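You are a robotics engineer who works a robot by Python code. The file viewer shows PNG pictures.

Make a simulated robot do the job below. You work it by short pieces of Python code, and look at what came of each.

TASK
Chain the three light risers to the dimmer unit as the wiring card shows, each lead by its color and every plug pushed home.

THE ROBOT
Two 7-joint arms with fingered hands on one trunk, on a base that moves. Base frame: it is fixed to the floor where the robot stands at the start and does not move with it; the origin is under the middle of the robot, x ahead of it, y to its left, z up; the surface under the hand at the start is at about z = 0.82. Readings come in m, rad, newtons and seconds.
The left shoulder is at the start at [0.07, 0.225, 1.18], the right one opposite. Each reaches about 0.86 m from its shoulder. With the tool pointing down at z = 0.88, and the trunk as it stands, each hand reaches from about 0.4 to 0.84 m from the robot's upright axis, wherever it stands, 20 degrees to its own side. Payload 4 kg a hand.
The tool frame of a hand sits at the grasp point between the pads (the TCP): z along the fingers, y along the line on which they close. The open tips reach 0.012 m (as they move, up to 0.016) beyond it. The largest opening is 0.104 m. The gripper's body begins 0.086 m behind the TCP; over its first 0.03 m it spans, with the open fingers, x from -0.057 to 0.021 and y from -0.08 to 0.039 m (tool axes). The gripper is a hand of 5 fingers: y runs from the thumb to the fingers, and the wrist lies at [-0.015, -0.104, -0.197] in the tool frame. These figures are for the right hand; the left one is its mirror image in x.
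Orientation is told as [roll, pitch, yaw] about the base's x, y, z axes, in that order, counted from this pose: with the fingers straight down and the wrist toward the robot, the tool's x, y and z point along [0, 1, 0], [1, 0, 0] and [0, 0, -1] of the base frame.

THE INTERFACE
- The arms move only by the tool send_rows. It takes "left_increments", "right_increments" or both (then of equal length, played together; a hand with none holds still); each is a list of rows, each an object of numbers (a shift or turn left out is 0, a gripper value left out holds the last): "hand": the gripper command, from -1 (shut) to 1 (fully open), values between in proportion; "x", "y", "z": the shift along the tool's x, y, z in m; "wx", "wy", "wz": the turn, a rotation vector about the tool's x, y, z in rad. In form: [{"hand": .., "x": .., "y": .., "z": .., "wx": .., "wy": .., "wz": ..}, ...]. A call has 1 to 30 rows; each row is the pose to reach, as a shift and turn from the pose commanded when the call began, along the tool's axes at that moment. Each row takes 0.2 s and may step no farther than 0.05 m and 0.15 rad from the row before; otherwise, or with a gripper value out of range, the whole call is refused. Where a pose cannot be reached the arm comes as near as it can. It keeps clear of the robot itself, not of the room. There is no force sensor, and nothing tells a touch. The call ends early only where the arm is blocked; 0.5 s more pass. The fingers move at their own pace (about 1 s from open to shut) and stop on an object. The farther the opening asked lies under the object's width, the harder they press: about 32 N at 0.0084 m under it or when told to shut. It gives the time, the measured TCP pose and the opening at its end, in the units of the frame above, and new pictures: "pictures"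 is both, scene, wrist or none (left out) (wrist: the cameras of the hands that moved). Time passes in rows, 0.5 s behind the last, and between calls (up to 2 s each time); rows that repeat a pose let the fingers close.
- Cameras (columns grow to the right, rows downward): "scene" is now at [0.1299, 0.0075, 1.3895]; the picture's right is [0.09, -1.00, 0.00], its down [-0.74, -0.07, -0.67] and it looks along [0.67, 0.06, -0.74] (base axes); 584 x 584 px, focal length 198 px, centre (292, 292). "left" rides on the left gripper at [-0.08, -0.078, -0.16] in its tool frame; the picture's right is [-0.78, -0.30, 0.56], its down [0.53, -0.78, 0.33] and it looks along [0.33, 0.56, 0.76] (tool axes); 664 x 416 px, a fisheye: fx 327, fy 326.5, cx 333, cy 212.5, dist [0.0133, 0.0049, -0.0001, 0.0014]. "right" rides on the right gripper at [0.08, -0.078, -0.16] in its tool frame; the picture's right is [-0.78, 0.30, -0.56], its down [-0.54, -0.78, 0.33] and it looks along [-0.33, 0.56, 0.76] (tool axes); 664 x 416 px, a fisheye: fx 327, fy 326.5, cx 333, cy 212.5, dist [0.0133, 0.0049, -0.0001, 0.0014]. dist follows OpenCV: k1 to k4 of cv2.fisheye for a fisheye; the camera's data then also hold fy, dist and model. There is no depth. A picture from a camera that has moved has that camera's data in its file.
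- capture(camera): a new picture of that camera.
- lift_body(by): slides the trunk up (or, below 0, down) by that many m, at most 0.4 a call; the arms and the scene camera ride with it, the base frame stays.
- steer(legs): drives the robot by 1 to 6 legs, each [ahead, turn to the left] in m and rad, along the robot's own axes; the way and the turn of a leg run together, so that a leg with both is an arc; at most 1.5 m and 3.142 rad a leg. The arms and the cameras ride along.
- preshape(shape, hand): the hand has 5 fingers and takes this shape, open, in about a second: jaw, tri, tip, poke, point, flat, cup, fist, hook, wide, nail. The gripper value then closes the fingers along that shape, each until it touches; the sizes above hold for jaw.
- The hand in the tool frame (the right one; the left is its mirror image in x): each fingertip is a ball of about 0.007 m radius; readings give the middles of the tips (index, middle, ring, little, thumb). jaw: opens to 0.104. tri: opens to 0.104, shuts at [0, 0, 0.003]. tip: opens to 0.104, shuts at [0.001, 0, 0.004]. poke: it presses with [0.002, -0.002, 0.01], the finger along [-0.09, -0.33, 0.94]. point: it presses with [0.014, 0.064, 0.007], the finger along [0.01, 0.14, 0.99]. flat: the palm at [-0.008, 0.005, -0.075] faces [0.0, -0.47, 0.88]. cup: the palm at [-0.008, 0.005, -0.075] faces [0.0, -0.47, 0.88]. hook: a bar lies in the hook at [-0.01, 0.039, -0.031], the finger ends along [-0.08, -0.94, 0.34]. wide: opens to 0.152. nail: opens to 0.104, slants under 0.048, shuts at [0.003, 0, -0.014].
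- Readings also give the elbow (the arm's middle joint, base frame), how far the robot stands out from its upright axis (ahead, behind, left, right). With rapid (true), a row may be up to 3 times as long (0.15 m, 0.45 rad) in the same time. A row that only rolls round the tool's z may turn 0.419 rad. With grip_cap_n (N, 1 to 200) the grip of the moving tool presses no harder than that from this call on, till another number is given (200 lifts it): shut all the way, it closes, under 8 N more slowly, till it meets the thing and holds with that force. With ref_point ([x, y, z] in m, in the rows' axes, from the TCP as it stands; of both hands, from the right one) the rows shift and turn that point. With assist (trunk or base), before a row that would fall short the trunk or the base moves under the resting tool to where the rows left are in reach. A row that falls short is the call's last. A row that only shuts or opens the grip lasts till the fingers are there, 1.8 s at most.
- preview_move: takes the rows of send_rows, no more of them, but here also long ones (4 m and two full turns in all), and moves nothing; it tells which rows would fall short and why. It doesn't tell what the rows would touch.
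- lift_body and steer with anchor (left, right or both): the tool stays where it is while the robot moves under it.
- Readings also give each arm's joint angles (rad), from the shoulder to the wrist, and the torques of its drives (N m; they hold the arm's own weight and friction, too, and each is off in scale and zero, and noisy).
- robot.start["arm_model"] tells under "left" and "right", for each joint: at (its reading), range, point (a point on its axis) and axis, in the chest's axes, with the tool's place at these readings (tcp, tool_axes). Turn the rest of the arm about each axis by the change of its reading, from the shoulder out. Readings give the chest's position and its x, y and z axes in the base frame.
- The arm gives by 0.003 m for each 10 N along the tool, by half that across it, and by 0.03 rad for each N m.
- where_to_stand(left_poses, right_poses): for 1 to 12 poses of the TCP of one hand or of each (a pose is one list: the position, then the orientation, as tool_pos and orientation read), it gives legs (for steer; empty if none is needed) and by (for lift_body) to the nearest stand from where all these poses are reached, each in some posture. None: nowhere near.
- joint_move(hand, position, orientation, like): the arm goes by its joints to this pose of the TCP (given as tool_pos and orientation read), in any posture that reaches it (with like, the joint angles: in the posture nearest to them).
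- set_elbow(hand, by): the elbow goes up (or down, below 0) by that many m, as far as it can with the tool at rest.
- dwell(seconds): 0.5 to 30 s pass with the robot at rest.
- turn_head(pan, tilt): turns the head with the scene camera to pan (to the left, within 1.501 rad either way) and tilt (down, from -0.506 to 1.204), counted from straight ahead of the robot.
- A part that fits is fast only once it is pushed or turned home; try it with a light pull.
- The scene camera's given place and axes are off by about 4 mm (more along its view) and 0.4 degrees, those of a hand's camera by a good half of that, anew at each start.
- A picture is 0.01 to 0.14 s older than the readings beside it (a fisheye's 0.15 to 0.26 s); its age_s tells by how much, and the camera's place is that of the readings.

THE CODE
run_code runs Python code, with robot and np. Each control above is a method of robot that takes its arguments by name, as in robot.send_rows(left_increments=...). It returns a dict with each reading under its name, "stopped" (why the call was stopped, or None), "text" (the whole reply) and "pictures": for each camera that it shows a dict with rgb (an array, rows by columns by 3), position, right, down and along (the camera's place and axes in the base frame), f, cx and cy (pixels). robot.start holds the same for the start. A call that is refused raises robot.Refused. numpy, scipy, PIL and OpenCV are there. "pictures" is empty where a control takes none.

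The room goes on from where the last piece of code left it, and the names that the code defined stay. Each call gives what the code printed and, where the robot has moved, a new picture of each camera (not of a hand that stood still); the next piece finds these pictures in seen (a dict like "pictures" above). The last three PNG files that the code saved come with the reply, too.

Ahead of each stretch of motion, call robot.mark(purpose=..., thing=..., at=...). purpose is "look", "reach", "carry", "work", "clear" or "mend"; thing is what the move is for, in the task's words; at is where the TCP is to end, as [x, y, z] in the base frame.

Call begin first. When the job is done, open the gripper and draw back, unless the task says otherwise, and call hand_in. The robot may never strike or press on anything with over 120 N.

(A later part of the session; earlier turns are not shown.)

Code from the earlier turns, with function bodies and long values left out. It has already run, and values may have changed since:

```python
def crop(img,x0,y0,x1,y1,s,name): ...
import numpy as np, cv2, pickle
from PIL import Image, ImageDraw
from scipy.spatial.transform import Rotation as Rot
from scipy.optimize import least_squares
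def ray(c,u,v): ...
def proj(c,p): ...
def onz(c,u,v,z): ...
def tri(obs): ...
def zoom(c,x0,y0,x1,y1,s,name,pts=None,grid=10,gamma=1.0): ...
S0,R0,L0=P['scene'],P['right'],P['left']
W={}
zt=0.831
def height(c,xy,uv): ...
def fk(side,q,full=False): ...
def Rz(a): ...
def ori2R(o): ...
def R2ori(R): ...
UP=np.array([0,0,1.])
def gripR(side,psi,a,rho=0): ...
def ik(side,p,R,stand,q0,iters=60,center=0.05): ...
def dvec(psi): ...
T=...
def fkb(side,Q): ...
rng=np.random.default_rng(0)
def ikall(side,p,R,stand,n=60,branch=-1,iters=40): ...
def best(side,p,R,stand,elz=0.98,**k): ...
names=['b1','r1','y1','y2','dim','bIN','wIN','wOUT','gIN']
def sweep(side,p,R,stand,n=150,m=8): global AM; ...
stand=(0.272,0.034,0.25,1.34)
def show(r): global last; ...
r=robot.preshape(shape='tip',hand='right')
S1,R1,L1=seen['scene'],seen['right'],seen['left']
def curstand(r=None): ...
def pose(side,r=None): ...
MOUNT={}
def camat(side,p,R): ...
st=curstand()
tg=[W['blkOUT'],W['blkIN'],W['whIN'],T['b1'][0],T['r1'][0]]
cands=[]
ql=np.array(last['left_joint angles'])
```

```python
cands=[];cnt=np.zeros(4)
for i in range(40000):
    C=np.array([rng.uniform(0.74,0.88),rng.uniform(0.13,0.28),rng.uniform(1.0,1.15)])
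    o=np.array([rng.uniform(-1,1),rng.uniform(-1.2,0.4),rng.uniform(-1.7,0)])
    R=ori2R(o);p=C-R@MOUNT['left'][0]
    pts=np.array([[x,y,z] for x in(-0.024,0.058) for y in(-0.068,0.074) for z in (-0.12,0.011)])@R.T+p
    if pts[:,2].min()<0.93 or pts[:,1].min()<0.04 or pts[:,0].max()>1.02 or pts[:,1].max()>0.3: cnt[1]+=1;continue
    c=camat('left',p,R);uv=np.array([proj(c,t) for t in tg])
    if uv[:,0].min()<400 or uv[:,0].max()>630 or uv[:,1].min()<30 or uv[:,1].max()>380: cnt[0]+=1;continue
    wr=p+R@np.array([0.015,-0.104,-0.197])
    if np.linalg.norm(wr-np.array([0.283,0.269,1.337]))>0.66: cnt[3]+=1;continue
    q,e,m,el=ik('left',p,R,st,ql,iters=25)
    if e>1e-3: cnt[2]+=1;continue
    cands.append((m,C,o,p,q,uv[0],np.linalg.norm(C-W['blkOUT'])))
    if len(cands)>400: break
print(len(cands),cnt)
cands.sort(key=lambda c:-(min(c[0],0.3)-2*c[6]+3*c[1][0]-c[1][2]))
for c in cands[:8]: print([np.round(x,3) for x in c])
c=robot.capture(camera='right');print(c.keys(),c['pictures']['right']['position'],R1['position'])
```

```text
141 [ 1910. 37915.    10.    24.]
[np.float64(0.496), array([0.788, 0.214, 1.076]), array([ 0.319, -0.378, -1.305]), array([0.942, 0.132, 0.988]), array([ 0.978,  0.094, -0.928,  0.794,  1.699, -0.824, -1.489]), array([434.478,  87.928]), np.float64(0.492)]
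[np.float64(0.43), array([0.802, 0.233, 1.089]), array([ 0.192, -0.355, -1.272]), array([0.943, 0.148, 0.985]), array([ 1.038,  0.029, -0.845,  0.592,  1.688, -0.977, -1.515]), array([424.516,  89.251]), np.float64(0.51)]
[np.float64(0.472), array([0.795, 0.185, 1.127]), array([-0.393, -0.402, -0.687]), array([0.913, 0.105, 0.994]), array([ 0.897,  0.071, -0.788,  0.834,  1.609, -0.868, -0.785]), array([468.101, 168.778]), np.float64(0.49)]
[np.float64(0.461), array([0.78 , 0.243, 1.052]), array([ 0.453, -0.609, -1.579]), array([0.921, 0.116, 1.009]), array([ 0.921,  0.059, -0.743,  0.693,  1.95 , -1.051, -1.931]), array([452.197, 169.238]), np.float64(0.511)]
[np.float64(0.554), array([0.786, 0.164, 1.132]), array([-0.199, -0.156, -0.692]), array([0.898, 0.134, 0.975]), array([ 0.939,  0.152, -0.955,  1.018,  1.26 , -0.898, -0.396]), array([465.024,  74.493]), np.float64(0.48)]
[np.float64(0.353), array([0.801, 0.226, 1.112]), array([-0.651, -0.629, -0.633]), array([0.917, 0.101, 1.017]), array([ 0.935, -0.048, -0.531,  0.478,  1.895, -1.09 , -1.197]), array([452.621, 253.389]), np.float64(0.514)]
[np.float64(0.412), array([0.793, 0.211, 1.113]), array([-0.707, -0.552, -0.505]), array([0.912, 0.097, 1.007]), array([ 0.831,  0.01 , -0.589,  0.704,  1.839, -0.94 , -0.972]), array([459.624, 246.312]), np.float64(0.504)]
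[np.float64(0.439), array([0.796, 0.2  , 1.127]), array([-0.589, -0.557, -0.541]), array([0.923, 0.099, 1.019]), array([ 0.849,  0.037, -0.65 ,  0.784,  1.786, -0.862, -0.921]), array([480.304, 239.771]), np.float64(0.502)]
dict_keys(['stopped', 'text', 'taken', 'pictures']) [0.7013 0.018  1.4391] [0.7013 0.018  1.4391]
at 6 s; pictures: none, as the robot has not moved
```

```python
from scipy.spatial.transform import Slerp
from scipy.interpolate import CubicSpline, PchipInterpolator
def g(w): return float(np.clip(w/0.052-1,-1,1))
def mkrows(p0,R0_,poses,hands=None):
    rows=[]
    for i,(p,R) in enumerate(poses):
        d=R0_.T@(np.array(p)-p0);w=Rot.from_matrix(R0_.T@R).as_rotvec()
        row=dict(x=float(d[0]),y=float(d[1]),z=float(d[2]),wx=float(w[0]),wy=float(w[1]),wz=float(w[2]))
        if hands is not None and hands[i] is not None: row['hand']=float(hands[i])
        rows.append(row)
    return rows
def ease(n):
    t=np.arange(1,n+1)/n
    return 0.6*(t*t*(3-2*t))+0.4*t
def path(wps,n=None,vmax=0.035,wmax=0.11,nmin=3):
    # smooth path through waypoints [(p,R),...]
    P_=np.array([w[0] for w in wps]);Rs=Rot.from_matrix([w[1] for w in wps])
    seg=[max(np.linalg.norm(P_[i+1]-P_[i])/vmax,(Rs[i].inv()*Rs[i+1]).magnitude()/wmax,1e-3) for i in range(len(wps)-1)]
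    s=np.r_[0,np.cumsum(seg)]
    if n is None: n=int(min(30,max(nmin,np.ceil(s[-1]*1.05))))
    u=np.clip(ease(n)*s[-1],0,s[-1])
    pp=PchipInterpolator(s,P_)(u);rr=Slerp(s,Rs)(u).as_matrix()
    return list(zip(pp,rr))
def simarm(side,poses,q=None,st=None):
    q=np.array(last[side+'_joint angles']) if q is None else q
    st=st or curstand();out=[]
    for p,R in poses:
        q,e,m,el=ik(side,p,R,st,q,iters=15,center=0.01);out.append((q,e,m,el))
    return out
Rl=ori2R([0.0,-0.4,-1.0]);pl=np.array([0.79,0.20,1.09])-Rl@MOUNT['left'][0]
c=camat('left',pl,Rl);print(pl,[np.round(proj(c,t)) for t in tg],pl+Rl@np.array([0.015,-0.104,-0.197]))
pr=T['b1'][0].copy();pr[2]=0.915;Rr=gripR('right',24,30)
c=camat('right',pr,Rr);print([np.round(proj(c,t)) for t in tg])
pathR=path([pose('right'),(pr,Rr)],n=16);pathL=path([pose('left'),(pl,Rl)],n=16)
for s_,pa in (('right',pathR),('left',pathL)):
    o=simarm(s_,pa)
    for x in o[3::4]: print(s_,np.round(x[0],2),round(x[1],4),round(x[2],2),np.round(x[3],2))
rowsR=mkrows(*pose('right'),pathR,np.linspace(1,g(0.032),16));rowsL=mkrows(*pose('left'),pathL)
print(robot.preview_move(right_increments=rowsR,left_increments=rowsL)['text'])
```

```text
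[0.9307 0.1302 0.9745] [array([457., 101.]), array([460., 128.]), array([455.,  64.]), array([549., 130.]), array([641., 124.])] [0.8501 0.2835 1.1154]
[array([283., 156.]), array([235., 205.]), array([354.,  93.]), array([321., 309.]), array([401., 424.])]
right [ 1.44  1.03 -1.2   2.26  0.99 -1.64  1.42] 0.0 0.25 [ 0.64 -0.39  1.32]
right [ 1.19  1.06 -1.38  2.3   0.56 -1.61  1.97] 0.0 0.22 [ 0.62 -0.4   1.27]
right [ 0.91  0.97 -1.45  2.11  0.25 -1.63  2.48] 0.0 0.38 [ 0.61 -0.38  1.21]
right [ 0.71  0.87 -1.37  1.91  0.14 -1.62  2.73] 0.0 0.27 [ 0.6  -0.36  1.17]
left [ 1.29  0.69 -0.8   1.77  1.02 -1.59  0.6 ] 0.0 0.42 [0.48 0.52 1.28]
left [ 1.07  0.59 -0.89  1.69  1.02 -1.14  0.28] 0.0 0.83 [0.49 0.5  1.21]
left [ 0.96  0.36 -0.96  1.29  1.3  -0.8  -0.42] 0.0 0.76 [0.51 0.43 1.17]
left [ 0.95  0.08 -0.88  0.77  1.64 -0.83 -1.16] 0.0 0.48 [0.55 0.35 1.16]
every row is in reach
left fingertips at the last pose, as now bent (base frame): [[0.955, 0.081, 0.994], [0.97, 0.089, 0.994], [0.984, 0.099, 0.998], [0.991, 0.116, 1.014], [0.901, 0.175, 0.95]]
right fingertips at the last pose, as now bent (base frame): [[0.859, -0.18, 0.912], [0.804, -0.136, 0.95], [0.787, -0.141, 0.948], [0.775, -0.144, 0.945], [0.811, -0.073, 0.913]]
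at 6 s; pictures: scene
```

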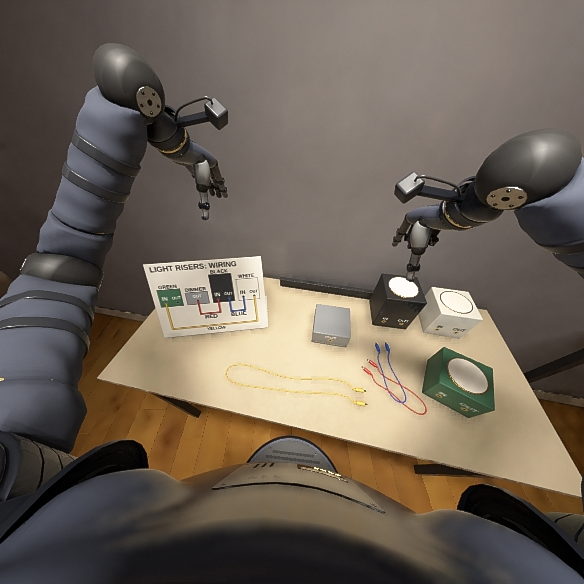

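```python
LOG=[]
def send(rowsR=None,rowsL=None,**k):
    a={}
    if rowsR is not None:a['right_increments']=rowsR
    if rowsL is not None:a['left_increments']=rowsL
    r=robot.send_rows(**a,**k)
    global last;last=r
    return r
def brief(r=None):
    r=r or last
    print('t',r['time_s'],'stop',r['stopped'],'p',r['right_tool_pos'],'o',r['right_orientation'],'w',r['right_width'])
    print('  q',r['right_joint angles'],'tau',r['right_joint torques'],'el',r['right_elbow'],'chest',r['chest position'])
    print('  tips',r['right_fingertips'][0],r['right_fingertips'][4])
def snap(tag):
    d={'tag':tag,'r':{k:v for k,v in last.items() if k!='pictures'}}
    for s_ in ('right','left'): d[s_]=robot.capture(camera=s_)['pictures'][s_]
    LOG.append(d);return d
robot.mark(purpose='reach',thing='blue lead, first plug',at=[0.834,-0.127,0.84])
r=send(rowsR,rowsL);show(r)
d2=snap('above b1')
```

```text
stopped None
time_s 9.9
right_tool_pos [0.8331, -0.1271, 0.9139]
right_orientation [0.519, 0.003, -1.15]
right_width 0.032
right_shape tip
right_fingertips [[-0.0003, 0.0231, 0.0041], [-0.008, -0.0035, -0.0469], [-0.0252, -0.0067, -0.055], [-0.0356, -0.0078, -0.0623], [0.0, -0.024, 0.0031]]
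right_joint angles [0.686, 0.864, -1.337, 1.906, 0.131, -1.614, 2.712]
right_joint torques [11.44, 6.16, 5.2, 3.4, -0.65, -0.47, -0.08]
right_elbow [0.5959, -0.3632, 1.1632]
left_tool_pos [0.93, 0.1307, 0.9723]
left_orientation [0.002, -0.404, -0.999]
left_joint angles [0.923, 0.066, -0.812, 0.777, 1.574, -0.855, -1.161]
robot x, y, heading [0.2716, 0.0359, 0.249]
chest position [0.2708, 0.0338, 1.3372]
at 10 s; pictures: scene, right, left
```

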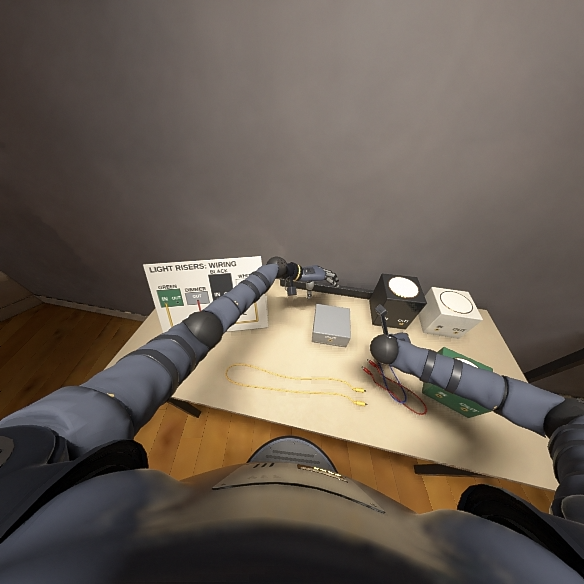

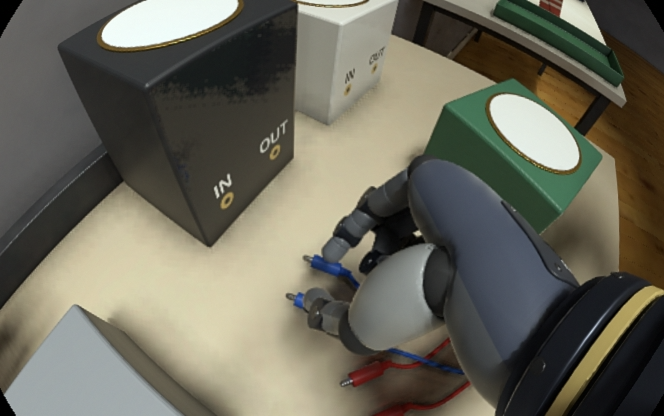

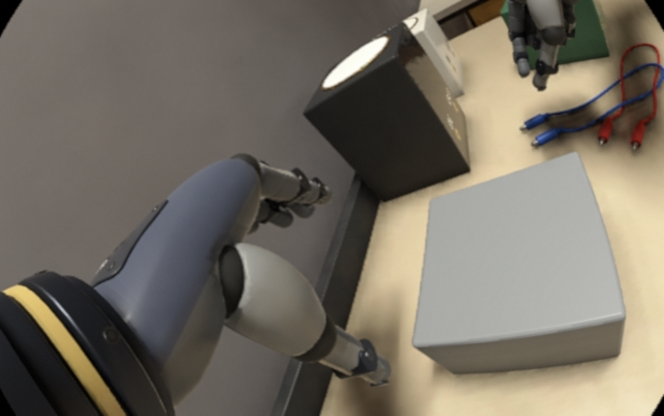

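```python
R2,L2=d2['right'],d2['left']
zoom(R2,190,40,400,260,5,'r.png',pts=[proj(R2,W[k]) for k in ('blkIN','blkOUT','whIN','whOUT','blk_bfl','blk_bfr','wh_bfl')])
zoom(R2,270,230,410,416,6,'r2.png',pts=[proj(R2,W[k]) for k in ('b1tip','b2tip','r2tip','r2tail','b2tail')],gamma=0.8)
zoom(L2,420,0,664,200,5,'l.png',pts=[proj(L2,W[k]) for k in ('b1tip','b2tip','r2tip','r1tip','blkIN','blkOUT','blk_bfl')],gamma=0.8)
for s_ in ('right','left'):
    p,R=pose(s_);c=d2[s_];print(R.T@(c['position']-p),c['age_s'])
    st=curstand();pf,Rf=fk(s_,last[s_+'_joint angles']);A=np.array(last['chest axes']).T
    print('fk-read',A@pf+np.array(last['chest position'])-p,Rot.from_matrix(A@Rf@R.T).as_rotvec())
```

```text
[ 0.0799 -0.0782 -0.1601] 0.248
fk-read [-0.0004 -0.0001 -0.001 ] [-0.      0.002   0.0003]
[-0.0815 -0.077  -0.1621] 0.218
fk-read [-0.0007 -0.0004  0.0004] [ 0.     -0.      0.0003]
at 10 s; pictures: r.png, r2.png, l.png
```

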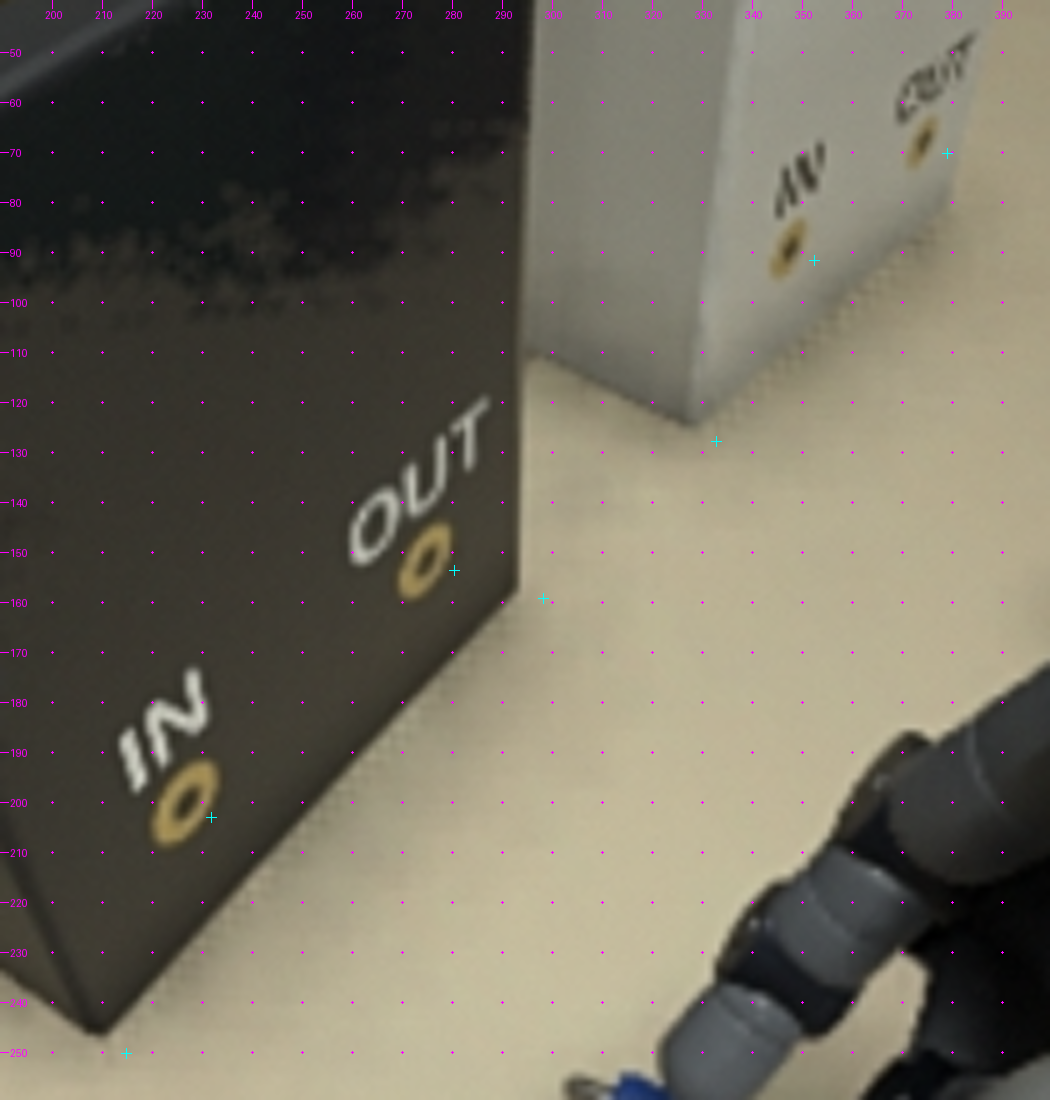

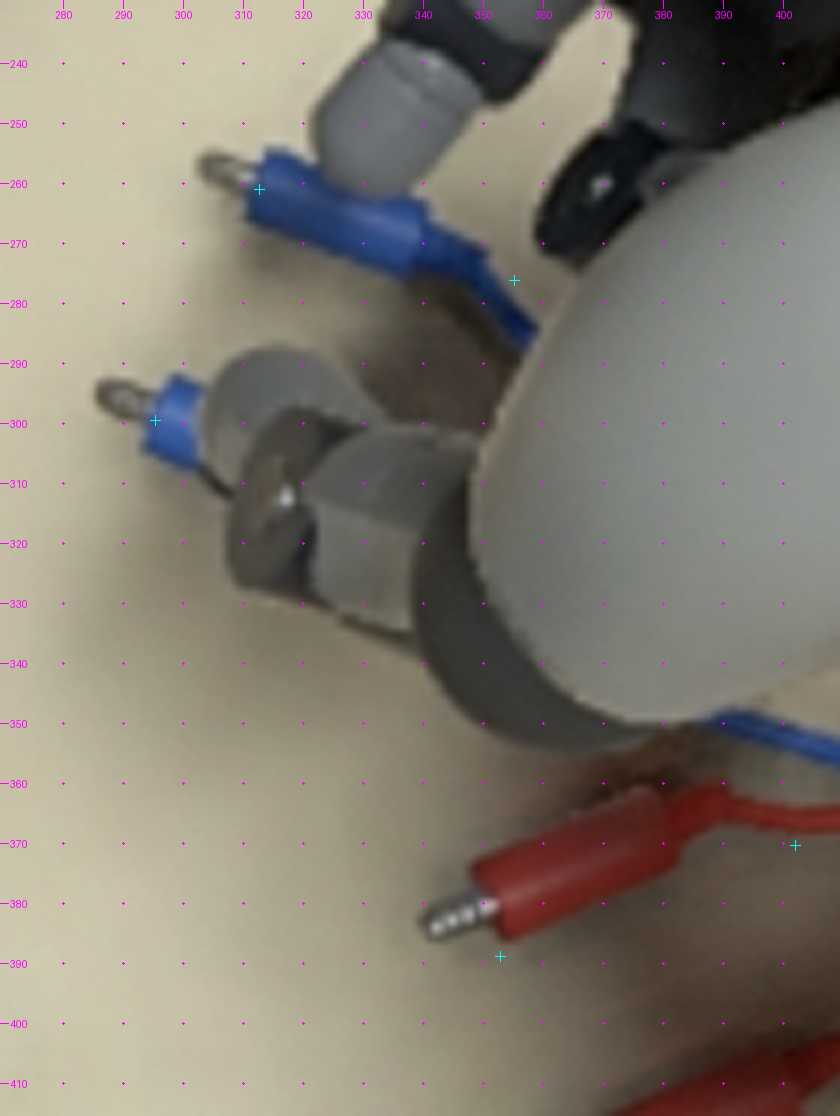

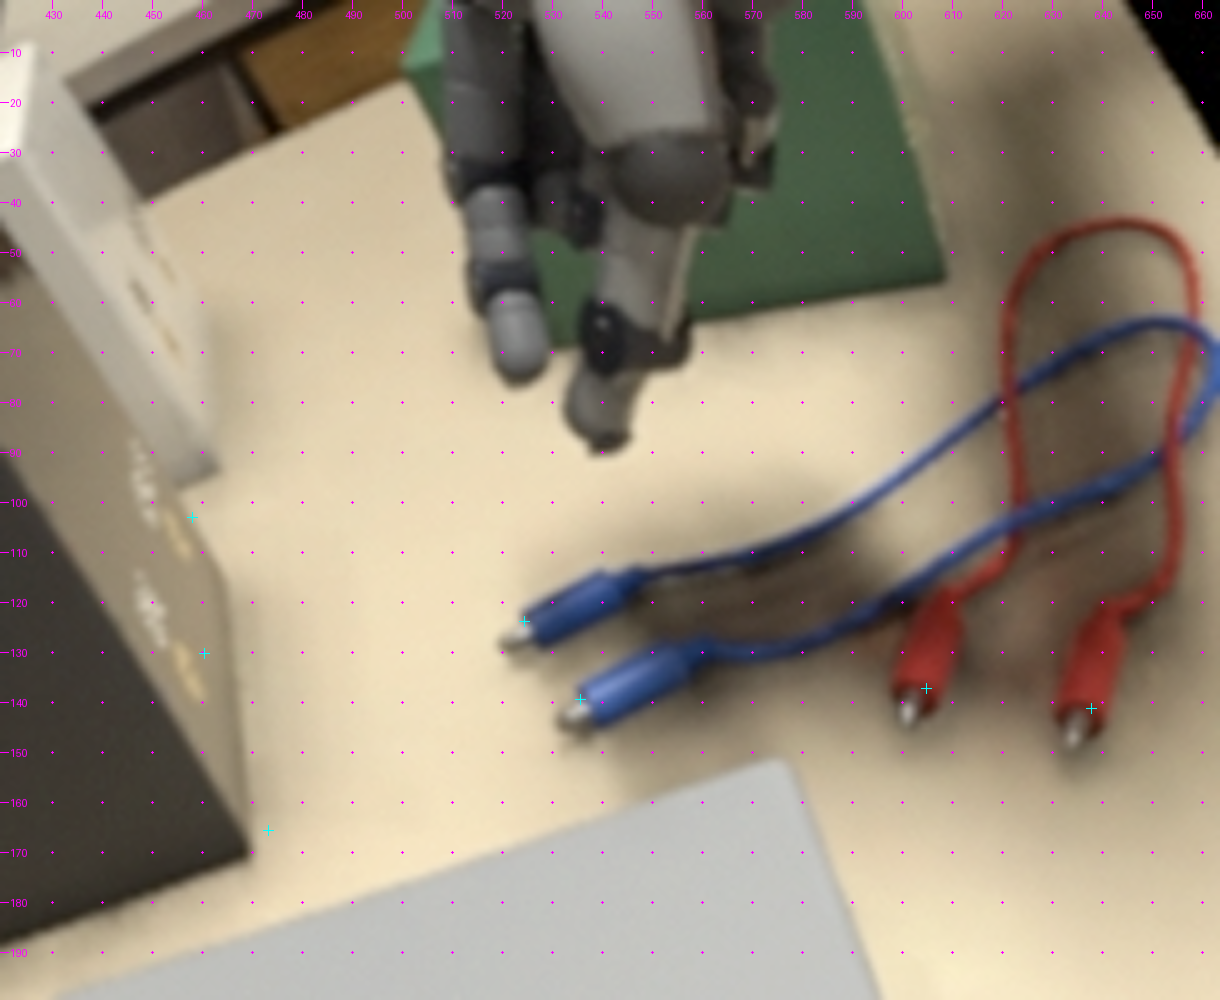

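```python
zoom(R1,110,170,370,416,5,'r.png',gamma=0.8)
zoom(R2,40,0,340,130,4,'r2.png',gamma=0.7)
zoom(L2,400,140,640,385,5,'l.png')
```

```text
at 10 s; pictures: r.png, r2.png, l.png
```

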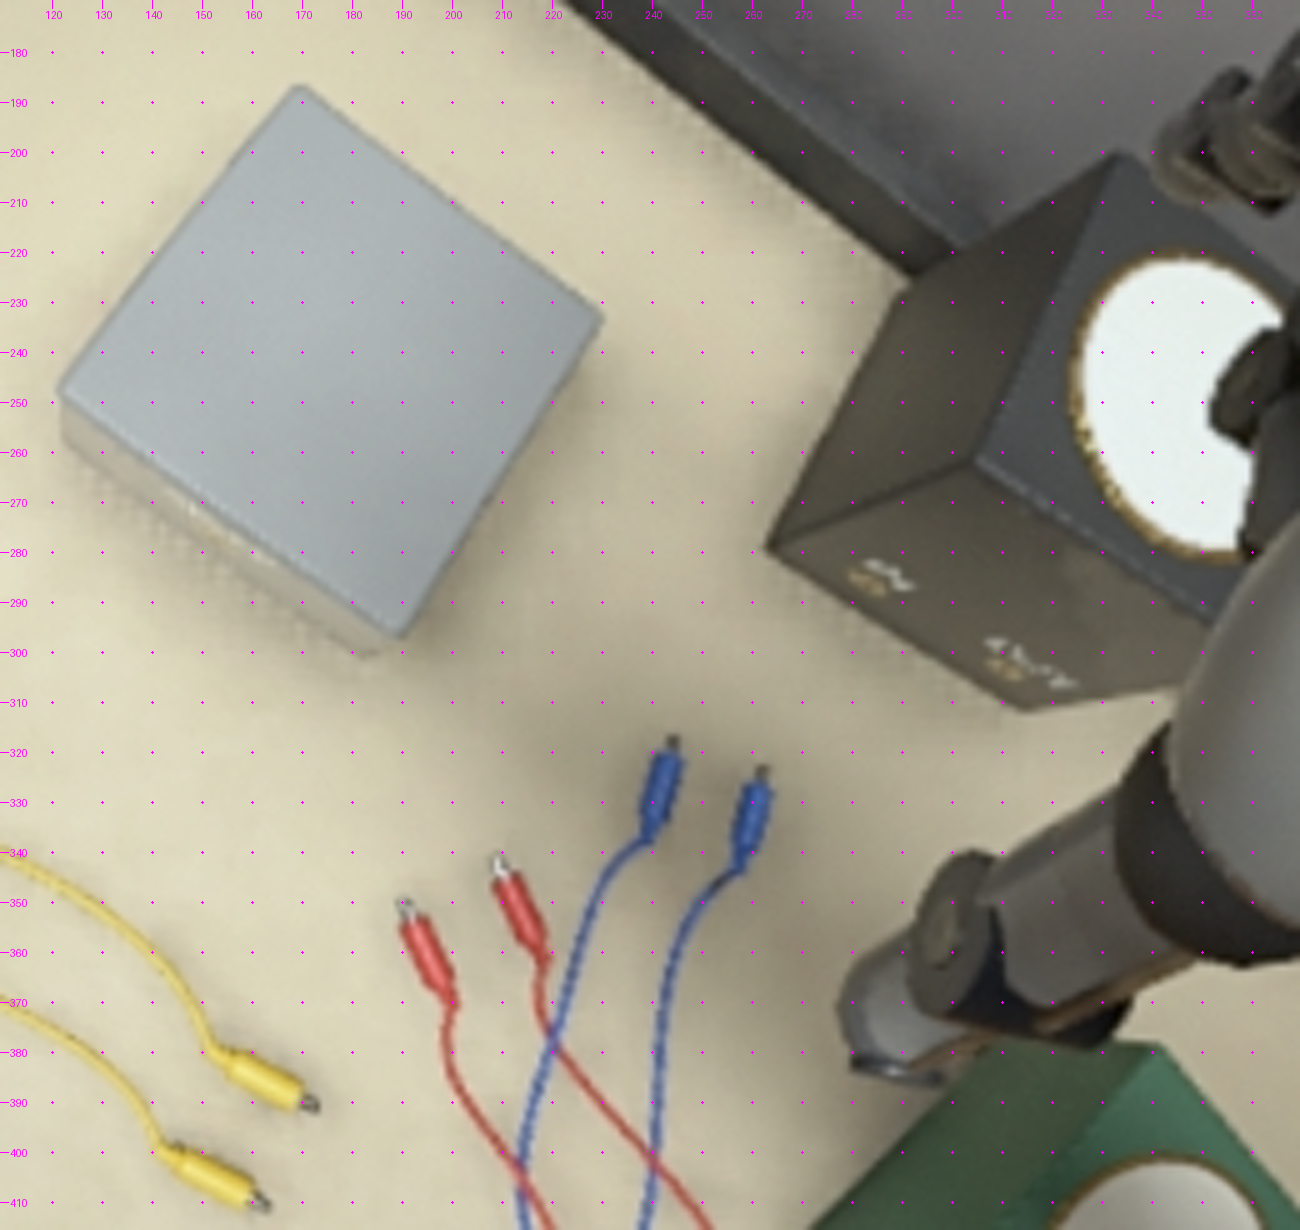

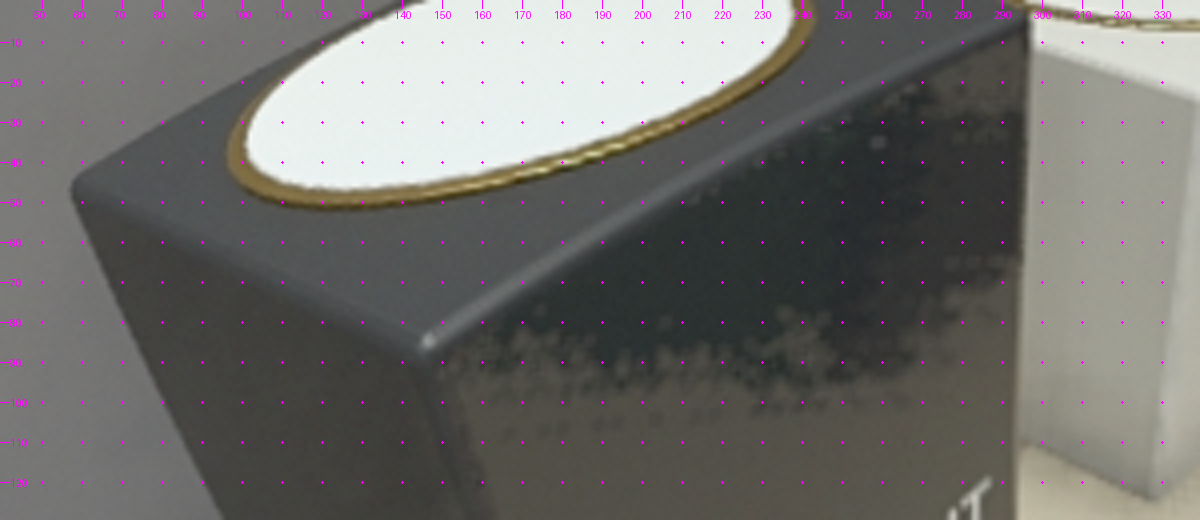

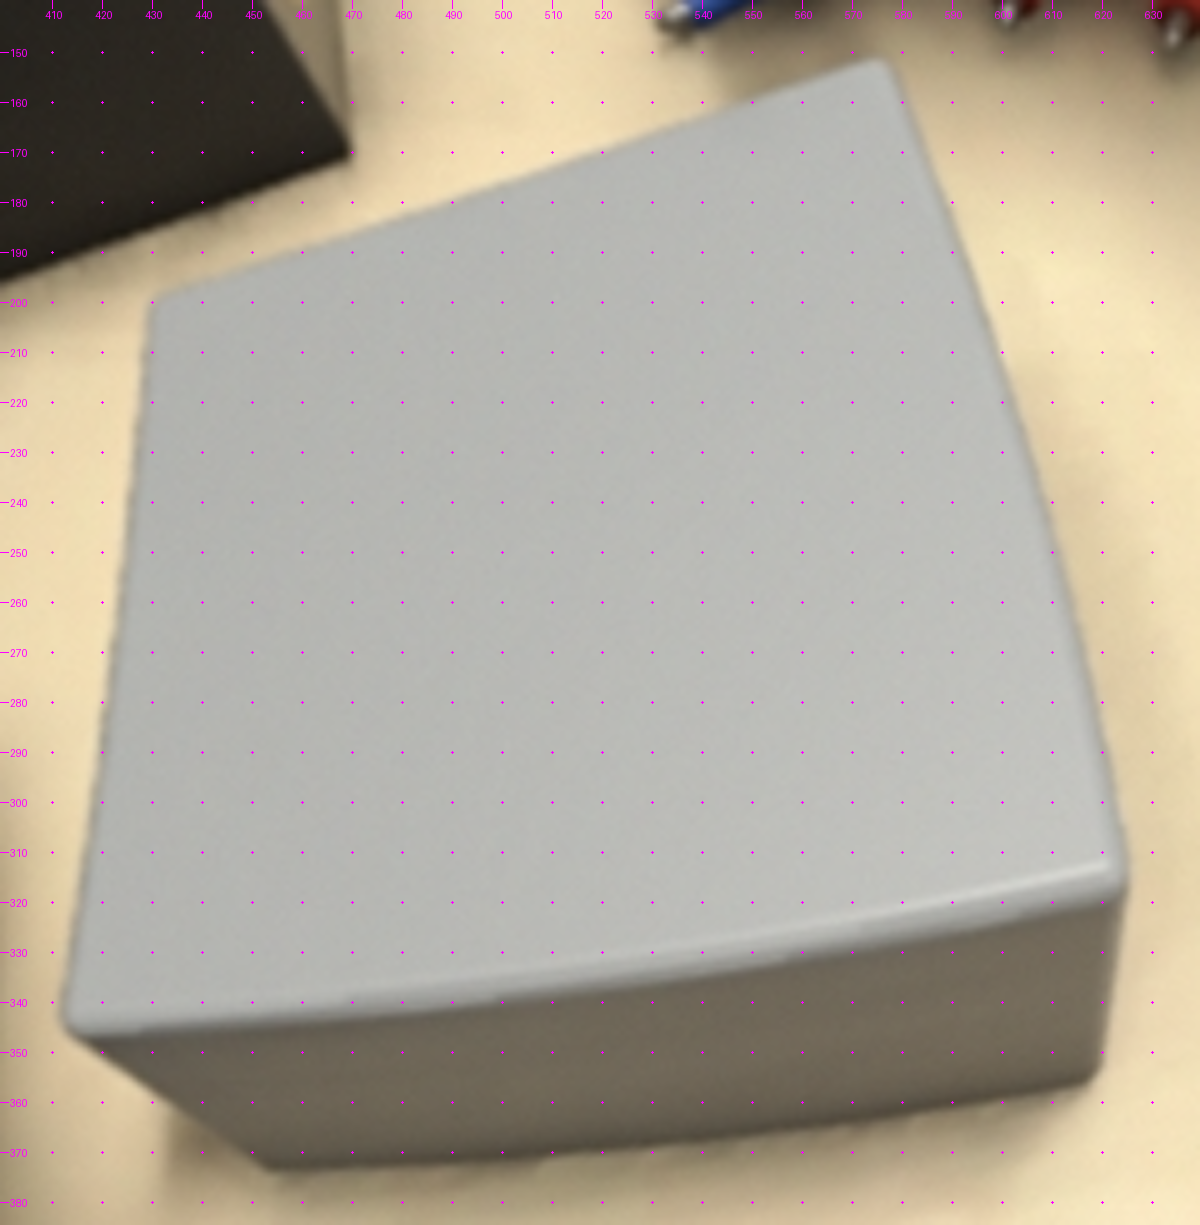

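```python
zoom(R2,410,60,620,250,5,'r.png')
zoom(L2,295,0,480,210,5,'l.png',gamma=0.7)
zoom(R2,50,130,230,416,4,'r2.png',gamma=0.7)
```

```text
at 10 s; pictures: r.png, l.png, r2.png
```

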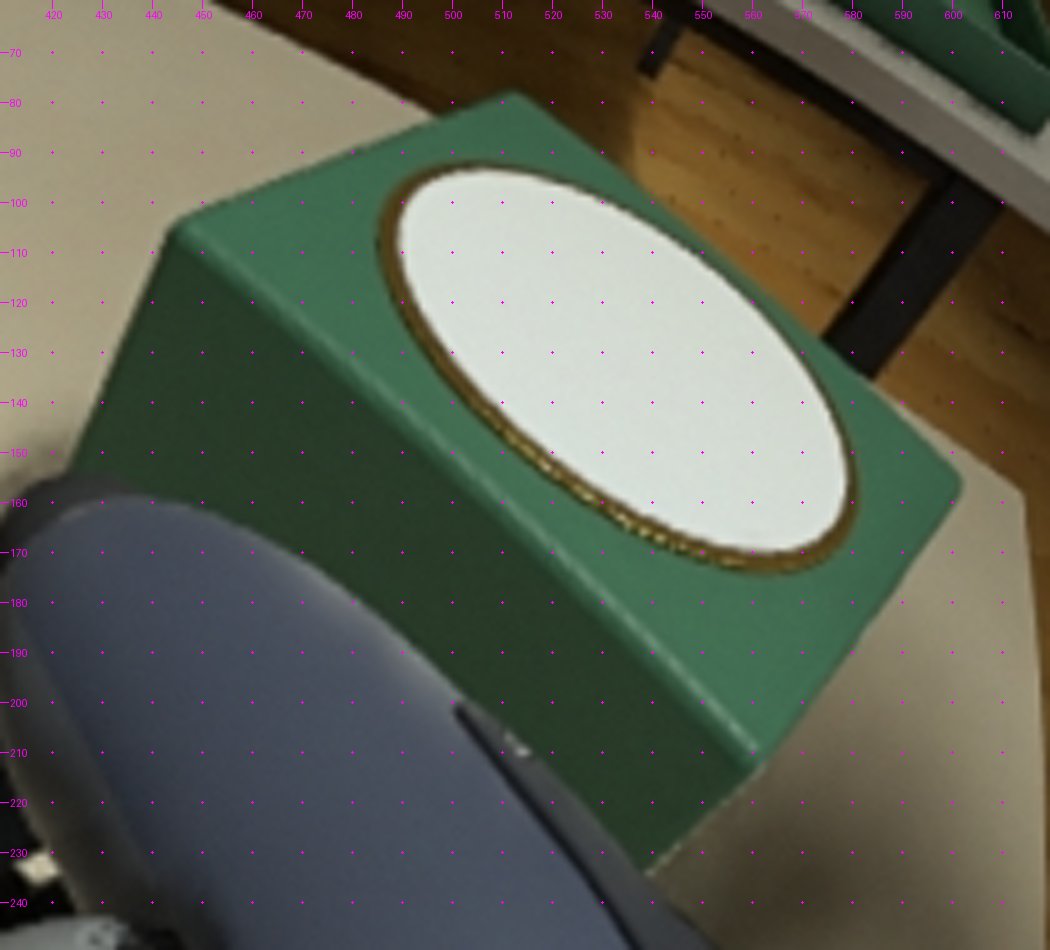

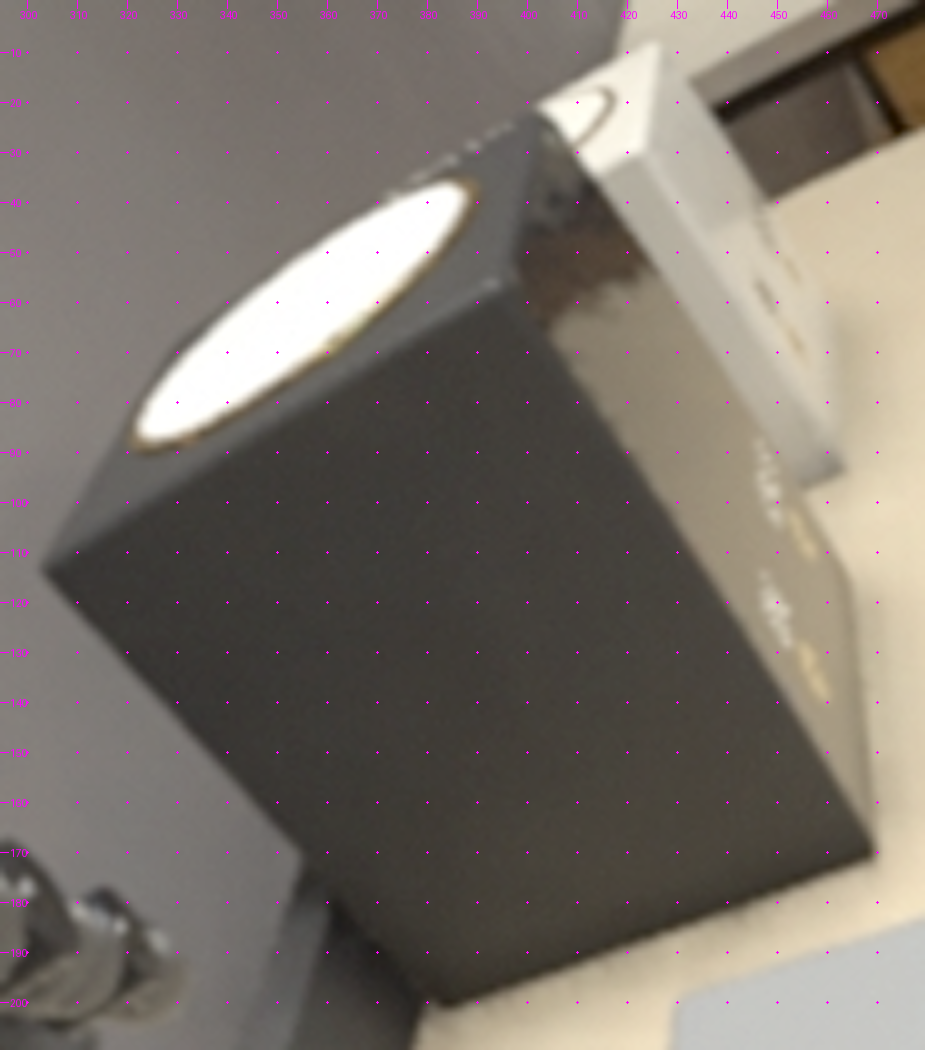

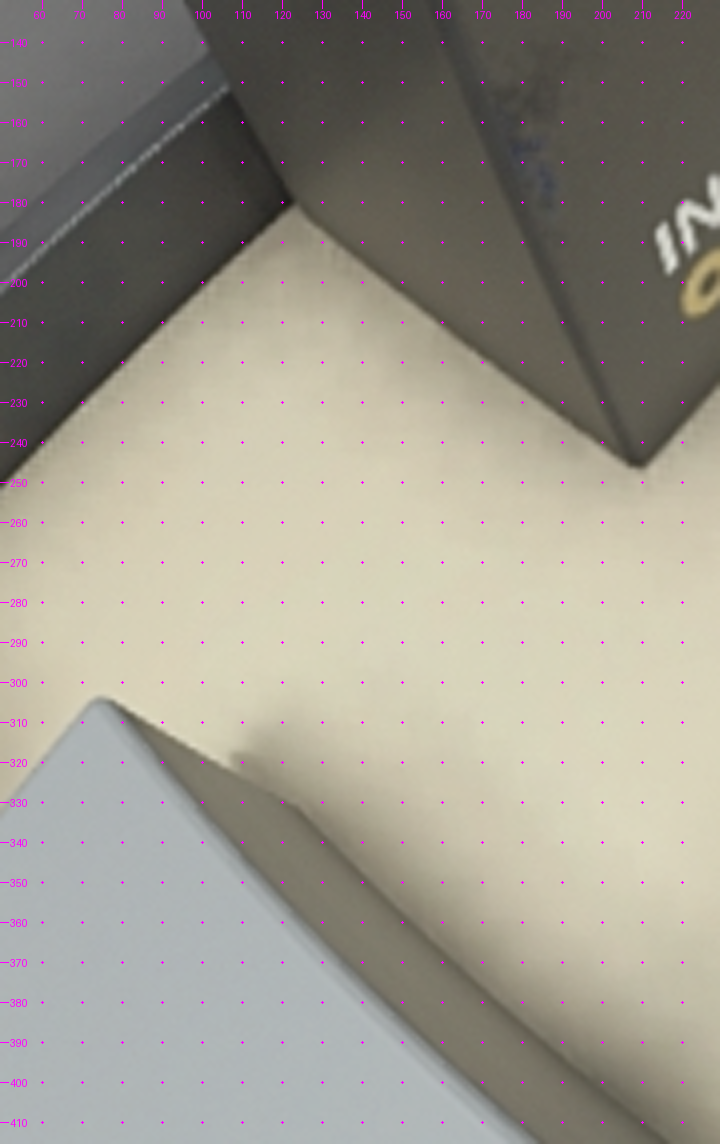

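```python
def projv(c,Pw):
    q=np.atleast_2d(Pw)-c['position']
    x,y,z=q@c['right'],q@c['down'],q@c['along']
    r=np.hypot(x,y); th=np.arctan2(r,z); k=c['dist']
    td=th*(1+k[0]*th**2+k[1]*th**4+k[2]*th**6+k[3]*th**8)/np.maximum(r,1e-12)
    return np.c_[c['cx']+c['f']*td*x, c['cy']+c['fy']*td*y]
def adj(c,m,n=None,b=None):
    A=np.c_[c['right'],c['down'],c['along']];U,_,Vt=np.linalg.svd(A);A=U@Vt
    p=c['position']+A@m[:3];A=A@Rot.from_rotvec(m[3:]).as_matrix()
    if n is not None: p=p+n[:3];A=Rot.from_rotvec(n[3:]).as_matrix()@A
    if b is not None: p=Rz(b[2])@p+np.array([b[0],b[1],0]);A=Rz(b[2])@A
    o=dict(c);o.update(position=p,right=A[:,0],down=A[:,1],along=A[:,2]);return o
VIEWS={'R0':(R0,'right',1),'L0':(L0,'left',1),'R1':(R1,'right',0),'R2':(R2,'right',0),'L2':(L2,'left',0)}
OBS={
'R0':{'dim.S':(179.1,63.0),'blk.I':(302.1,77.5),'blk.O':(330.6,94.3),'wht.I':(380,127.5),'wht.O':(402.6,143.6),'grn.I':(337,216),'grn.O':(364.7,243.6),
 'dim.bfr':(207.8,93.2),'dim.bfl':(142.8,61),'dim.tfr':(220.8,65),'dim.tfl':(149.5,29.7),'dim.tbr':(249.5,25.3),'blk.bfl':(280.2,79.8),'blk.bfr':(333.4,111),'blk.tfl':(326.7,20.7),'blk.tfr':(386.5,62),'blk.tbr':(388.5,28.5),
 'grn.bfl':(312,208),'grn.bbl':(345.5,166),'grn.bfr':(364,259.7),'grn.tbl':(380,141.2),'grn.tfr':(405,245.5),'wht.bfl':(358,127.5),'wht.tfl':(398.8,95),'wht.tfr':(444.8,131),'wht.tbl':(401.3,58.7),'wht.tbr':(442.7,93),
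 'b1':(270.6,107.3),'b2':(288.4,113.8),'r1':(221.7,133.9),'r2':(239.2,126.7),'y1':(207.8,175.1),'y2':(198.6,197.3)},
'L0':{'dim.S':(491.2,139.0),'blk.I':(516.4,34.7),'blk.O':(536.3,16.0),'dim.bfr':(520,124.5),'dim.bfl':(466.4,175.3),'dim.tfr':(515,98.7),'dim.tfl':(456,154.5),'dim.tbr':(458.6,62.8),'dim.tbl':(406.2,111.3),'blk.bfl':(509.3,56.6),'blk.bfr':(546.4,21.3),'grn.bfl':(651.3,77.5),'grn.bbl':(609,31.3),
 'b1':(543.3,74.0),'b2':(551.4,60.6),'r1':(569.8,125.6),'r2':(563.6,107.3),'y1':(609.6,152.3),'y2':(628.7,168.5)},
'R1':{'dim.tbl':(169.3,186),'dim.tbr':(230.6,233),'dim.tfl':(120.8,247.3),'dim.tfr':(189.4,297.2),'blk.bfl':(262.3,279.3),'blk.bfr':(314.5,312),'blk.tfl':(304.7,261.7),'blk.tbl':(333.3,199.5),'blk.I':(283,285.6),'blk.O':(310.3,303),'grn.tbl':(341,378),
 'b1':(244.3,317),'b2':(262,323),'r1':(190,349.8),'r2':(208.4,341),'y1':(173,391),'y2':(163,411.3)},
'R2':{'blk.I':(226.6,200.1),'blk.O':(274.4,151.7),'wht.I':(347.3,89.2),'wht.O':(374,68),'blk.bfl':(209.3,246.8),'blk.bfr':(293.1,157.5),'blk.tfl':(145.5,86),'blk.tbl':(57.2,46),'wht.bfl':(327.8,125),'dim.tbr':(74.5,303.5),'dim.bbr':(123.5,331),
 'grn.tbl':(444,104.3),'grn.tbr':(512.4,77.3),'grn.tfr':(602.3,155.8),'grn.tfl':(561,212),'b1':(286.6,295),'b2':(303.6,256.4),'r2':(340.5,384)},
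'L2':{'dim.tbr':(429.2,198.5),'dim.tfr':(577,150.6),'dim.tbl':(411.7,344.5),'dim.tfl':(624.3,316),'dim.bfl':(619.5,356),'dim.bbl':(453,373.7),'blk.bfl':(469.5,170.5),'blk.bbl':(383,201.5),'blk.tbl':(302.5,113),'blk.tfl':(397,57.3),'blk.I':(457,133.8),'blk.O':(455,106),'wht.tfl':(422.5,30),'wht.tfr':(426.5,7.5),'wht.bfl':(463.4,93.3),'grn.bfl':(608.6,55.3),
 'b1':(531.6,143.8),'b2':(520.2,128.8),'r1':(634,148.2),'r2':(601,143.7)},
}
BOX=['dim','blk','wht','grn']
def boxpt(X,name):
    b,f=name.split('.');x,y,yaw,h=X[b];zt,s,sh,so,sp=X['g']
    d=np.array([np.cos(yaw),np.sin(yaw),0]);l=np.array([-d[1],d[0],0]);o=np.array([x,y,zt])
    if f in 'SIO': return o+l*{'S':0,'I':so,'O':-so}[f]+UP*sh-d*sp
    return o+UP*(h if f[0]=='t' else 0)+d*(s if f[1]=='b' else 0)+l*(s/2 if f[2]=='l' else -s/2)
X0={'g':np.array([0.83,0.134,0.037,0.034,0.001]),'dim':np.array([0.785,0.053,0.17,0.075]),'blk':np.array([0.948,-0.167,0.18,0.173]),'wht':np.array([0.977,-0.366,0.12,0.135]),'grn':np.array([0.705,-0.342,-0.22,0.105]),
 'right':np.zeros(6),'left':np.zeros(6),'base':np.zeros(3)}
for k in ('b1','b2','r1','r2','y1','y2'): X0[k]=W[k+'tip'].copy()
def camX(X,v):
    c,s_,pre=VIEWS[v];return adj(c,X[s_],X['n'+v],X['base'] if pre else None)
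def solveBA(X0,verbose=True):
    X0=dict(X0)
    for v in VIEWS: X0.setdefault('n'+v,np.zeros(6))
    keys=list(X0);sz=np.cumsum([0]+[len(X0[k]) for k in keys])
    un=lambda x:{k:x[sz[i]:sz[i+1]] for i,k in enumerate(keys)}
    def res(x,detail=False):
        X=un(x);r=[];D={}
        for v,o in OBS.items():
            c=camX(X,v);Pw=np.array([boxpt(X,k) if '.' in k else X[k] for k in o])
            e=projv(c,Pw)-np.array(list(o.values()))
            dist=np.linalg.norm(Pw-c['position'],axis=1)
            sg=np.array([0.25 if ('.' in k and len(k)==5) else 0.45+0.12/dd for k,dd in zip(o,dist)])
            r.append((e/sg[:,None]).ravel());D[v]=dict(zip(o,np.round(e,1)))
            r.append(X['n'+v]/np.array([0.0007]*3+[0.0012]*3))
        for s_ in ('right','left'): r.append(X[s_]/np.array([0.0017,0.0017,0.003,0.003,0.003,0.003]))
        r.append(X['base']/np.array([0.002,0.002,0.002]))
        return D if detail else np.concatenate(r)
    s=least_squares(res,np.concatenate([X0[k] for k in keys]),loss='soft_l1',x_scale=0.001)
    X=un(s.x)
    cov=np.linalg.pinv(s.jac.T@s.jac);sd=un(np.sqrt(np.diag(cov)))
    if verbose:
        for k in keys: print(k,X[k],'+-',np.round(sd[k]*1000,1))
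        for v,dv in res(s.x,True).items(): print(v,{k:tuple(e) for k,e in dv.items() if np.abs(e).max()>0.9})
        print('cost',s.cost,len(s.fun))
    return X
X=solveBA(X0)
```

```text
g [0.8272 0.1357 0.037  0.0347 0.0014] +- [2.  0.5 0.5 0.2 0.3]
dim [0.7926 0.0551 0.1666 0.0749] +- [1.1 1.  3.2 0.7]
blk [ 0.9582 -0.1677  0.1829  0.174 ] +- [1.3 1.2 3.6 0.9]
wht [ 0.9887 -0.3697  0.1386  0.1344] +- [1.5 1.7 5.4 1.1]
grn [ 0.7106 -0.3454 -0.2202  0.1046] +- [1.3 1.6 4.5 0.9]
right [-0.0003 -0.0009  0.0001 -0.0014  0.0009 -0.0003] +- [1.1 1.1 1.8 1.8 1.7 1.9]
left [-0.0002 -0.0006  0.0035  0.0001 -0.0016  0.0018] +- [1.3 1.2 1.9 2.  2.1 2. ]
base [ 0.0027  0.0005 -0.    ] +- [1.5 1.3 1.3]
b1 [ 0.8614 -0.1189  0.8314] +- [1.3 1.3 2.3]
b2 [ 0.8763 -0.1548  0.8306] +- [1.3 1.4 2.3]
r1 [ 0.7452 -0.0781  0.8308] +- [1.2 1.3 2.2]
r2 [ 0.7797 -0.0941  0.8311] +- [1.2 1.2 2.2]
y1 [ 0.6659 -0.0994  0.8318] +- [1.5 1.3 3. ]
y2 [ 0.6254 -0.1066  0.8331] +- [1.6 1.4 3.2]
nR0 [ 0.0002 -0.0001  0.0005 -0.0006 -0.0007 -0.0001] +- [0.7 0.7 0.8 1.2 1.2 1.1]
nL0 [ 0.      0.0001  0.0005  0.0002 -0.0008 -0.0001] +- [0.7 0.7 0.8 1.1 1.4 1.1]
nR1 [-0.0002  0.0004 -0.0003  0.0004  0.0003  0.    ] +- [0.7 0.8 0.8 1.2 1.2 1.1]
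nR2 [-0.0001 -0.     -0.0002  0.0004  0.0003  0.0002] +- [0.7 0.7 0.7 1.2 1.2 1.1]
nL2 [ 0.0001 -0.0004 -0.0004  0.0007  0.0002  0.    ] +- [0.6 0.8 0.8 1.3 1.2 1.1]
R0 {'grn.bfl': (np.float64(0.2), np.float64(1.1))}
L0 {}
R1 {'blk.tfl': (np.float64(-1.0), np.float64(-0.1))}
R2 {'blk.tfl': (np.float64(-1.0), np.float64(2.0))}
L2 {'dim.bfl': (np.float64(-0.7), np.float64(-1.3)), 'blk.tfl': (np.float64(-2.6), np.float64(-1.4)), 'wht.tfl': (np.float64(0.1), np.float64(-1.2))}
cost 33.830621211957144 259
at 10 s; pictures: none, as the robot has not moved
```

```python
cR0,cL0,cR1,cR2,cL2=[camX(X,v) for v in ('R0','L0','R1','R2','L2')]
print('b2 front',tri([(cR2,(312.5,260)),(cL2,(525.5,125.6)),(cR1,(261.4,326.2))]))
print('b2 rear',tri([(cR2,(339,269.5)),(cL2,(542,117)),(cR1,(258.8,338.7))]))
print('b2 tail',tri([(cR2,(349.5,273.3)),(cL2,(548.5,114.3)),(cR1,(257.3,343.7))]))
print('r2 front',tri([(cR2,(350.5,379.5)),(cL2,(602.3,138.3)),(cR1,(210,344.6))]))
print('r2 rear',tri([(cR2,(380,367)),(cL2,(607.5,123)),(cR1,(216.2,357))]))
print('r2 tail',tri([(cR2,(390.5,362.5)),(cL2,(609.5,118)),(cR1,(218.5,361.5))]))
print('b1 front',tri([(cR2,(295.6,298.4)),(cL2,(537.5,140.6)),(cR1,(243.6,319.8))]))
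print('b1 rear',tri([(cL2,(555,131.8)),(cR1,(240.3,333)),(cR0,(268.9,120.5))]))
print('b1 tail',tri([(cL2,(561.5,129)),(cR1,(238.9,338)),(cR0,(268.5,124.7))]))
PL=dict(pin=0.009,rp=0.0023,body=0.027,rb=0.0058,rel=0.010,rr=0.0034)
def plugoutline(c,s,d):
    d=np.asarray(d)/np.linalg.norm(d);u=np.cross(d,s-c['position']);u/=np.linalg.norm(u);v=np.cross(d,u)
    th=np.linspace(0,2*np.pi,25);L=[]
    for a,b,r in ((0,PL['pin'],PL['rp']),(-PL['body'],0,PL['rb']),(-PL['body']-PL['rel'],-PL['body'],PL['rr'])):
        for e in (a,b): L.append(projv(c,s+e*d+r*(np.outer(np.cos(th),u)+np.outer(np.sin(th),v))))
        for sg in (-1,1): L.append(projv(c,np.array([s+a*d+sg*r*u,s+b*d+sg*r*u])))
    return L
def ringoutline(c,s,d,rs=(0.003,0.0072)):
    l=np.cross(UP,d);th=np.linspace(0,2*np.pi,33)
    return [projv(c,s+r*(np.outer(np.cos(th),l)+np.outer(np.sin(th),UP))) for r in rs]
def balloutline(c,p,r=0.007):
    w=p-c['position'];u=np.cross(w,UP);u/=np.linalg.norm(u);v=np.cross(w,u);v/=np.linalg.norm(v);th=np.linspace(0,2*np.pi,25)
    return [projv(c,p+r*(np.outer(np.cos(th),u)+np.outer(np.sin(th),v)))]
def over(c,ctr,half,s,lines,name=None,gamma=0.8,grid=10):
    if np.isscalar(half): half=(half,half)
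    x0,y0=int(max(0,ctr[0]-half[0])),int(max(0,ctr[1]-half[1]))
    im=zoom(c,x0,y0,x0+2*half[0],y0+2*half[1],s,None,gamma=gamma,grid=grid);d=ImageDraw.Draw(im)
    for L in lines: d.line([((u-x0+0.5)*s,(v-y0+0.5)*s) for u,v in L],fill=(0,255,0),width=1)
    if name: im.save(name)
    return im
def side(ims,name):
    w=sum(i.width for i in ims);h=max(i.height for i in ims);o=Image.new('RGB',(w,h));x=0
    for i in ims:o.paste(i,(x,0));x+=i.width
    o.save(name)
def sock(k,X_=None):
    X_=X_ or X
    return boxpt(X_,k),dvec(np.degrees(X_[k[:3]][2]))
p,R=pose('right');tips=[p+R@np.array(last['right_fingertips'][i]) for i in (0,4)]
a=over(cR2,(325,280),45,9,sum([balloutline(cR2,t) for t in tips],[]))
b=over(cL2,(530,78),25,12,sum([balloutline(cL2,t) for t in tips],[]))
side([a,b],'a.png')
over(cR2,(250,175),45,10,ringoutline(cR2,*sock('blk.I'))+ringoutline(cR2,*sock('blk.O')),'b.png')
```

```text
b2 front (array([ 0.8686, -0.1573,  0.8317]), [array([-0.3, -0.1]), array([-0., -0.]), array([-0.1,  0.2])])
b2 rear (array([ 0.8457, -0.1677,  0.8307]), [array([ 0.3, -0.4]), array([-0.3,  0.1]), array([-0.3,  0. ])])
b2 tail (array([ 0.8366, -0.1718,  0.8293]), [array([ 0.4, -0.2]), array([-0.2,  0.1]), array([-0.2, -0.1])])
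r2 front (array([ 0.7764, -0.1008,  0.8322]), [array([-0.2,  0.6]), array([0.2, 0.1]), array([0.4, 0. ])])
r2 rear (array([ 0.7654, -0.1236,  0.8326]), [array([-0.5,  0.3]), array([ 0.2, -0. ]), array([0.2, 0.1])])
r2 tail (array([ 0.7613, -0.1321,  0.8323]), [array([-0.6,  0.1]), array([ 0.1, -0.1]), array([0.1, 0.2])])
b1 front (array([ 0.8541, -0.1212,  0.8328]), [array([-0.3, -0.1]), array([-0.4,  0. ]), array([-0.2,  0.4])])
b1 rear (array([ 0.8309, -0.1317,  0.8313]), [array([-0.2, -0.1]), array([-0.2, -0.1]), array([0.1, 0.1])])
b1 tail (array([ 0.8222, -0.1355,  0.8304]), [array([-0. , -0.4]), array([-0.1, -0.3]), array([-0.1,  0.3])])
at 10 s; pictures: a.png, b.png
```

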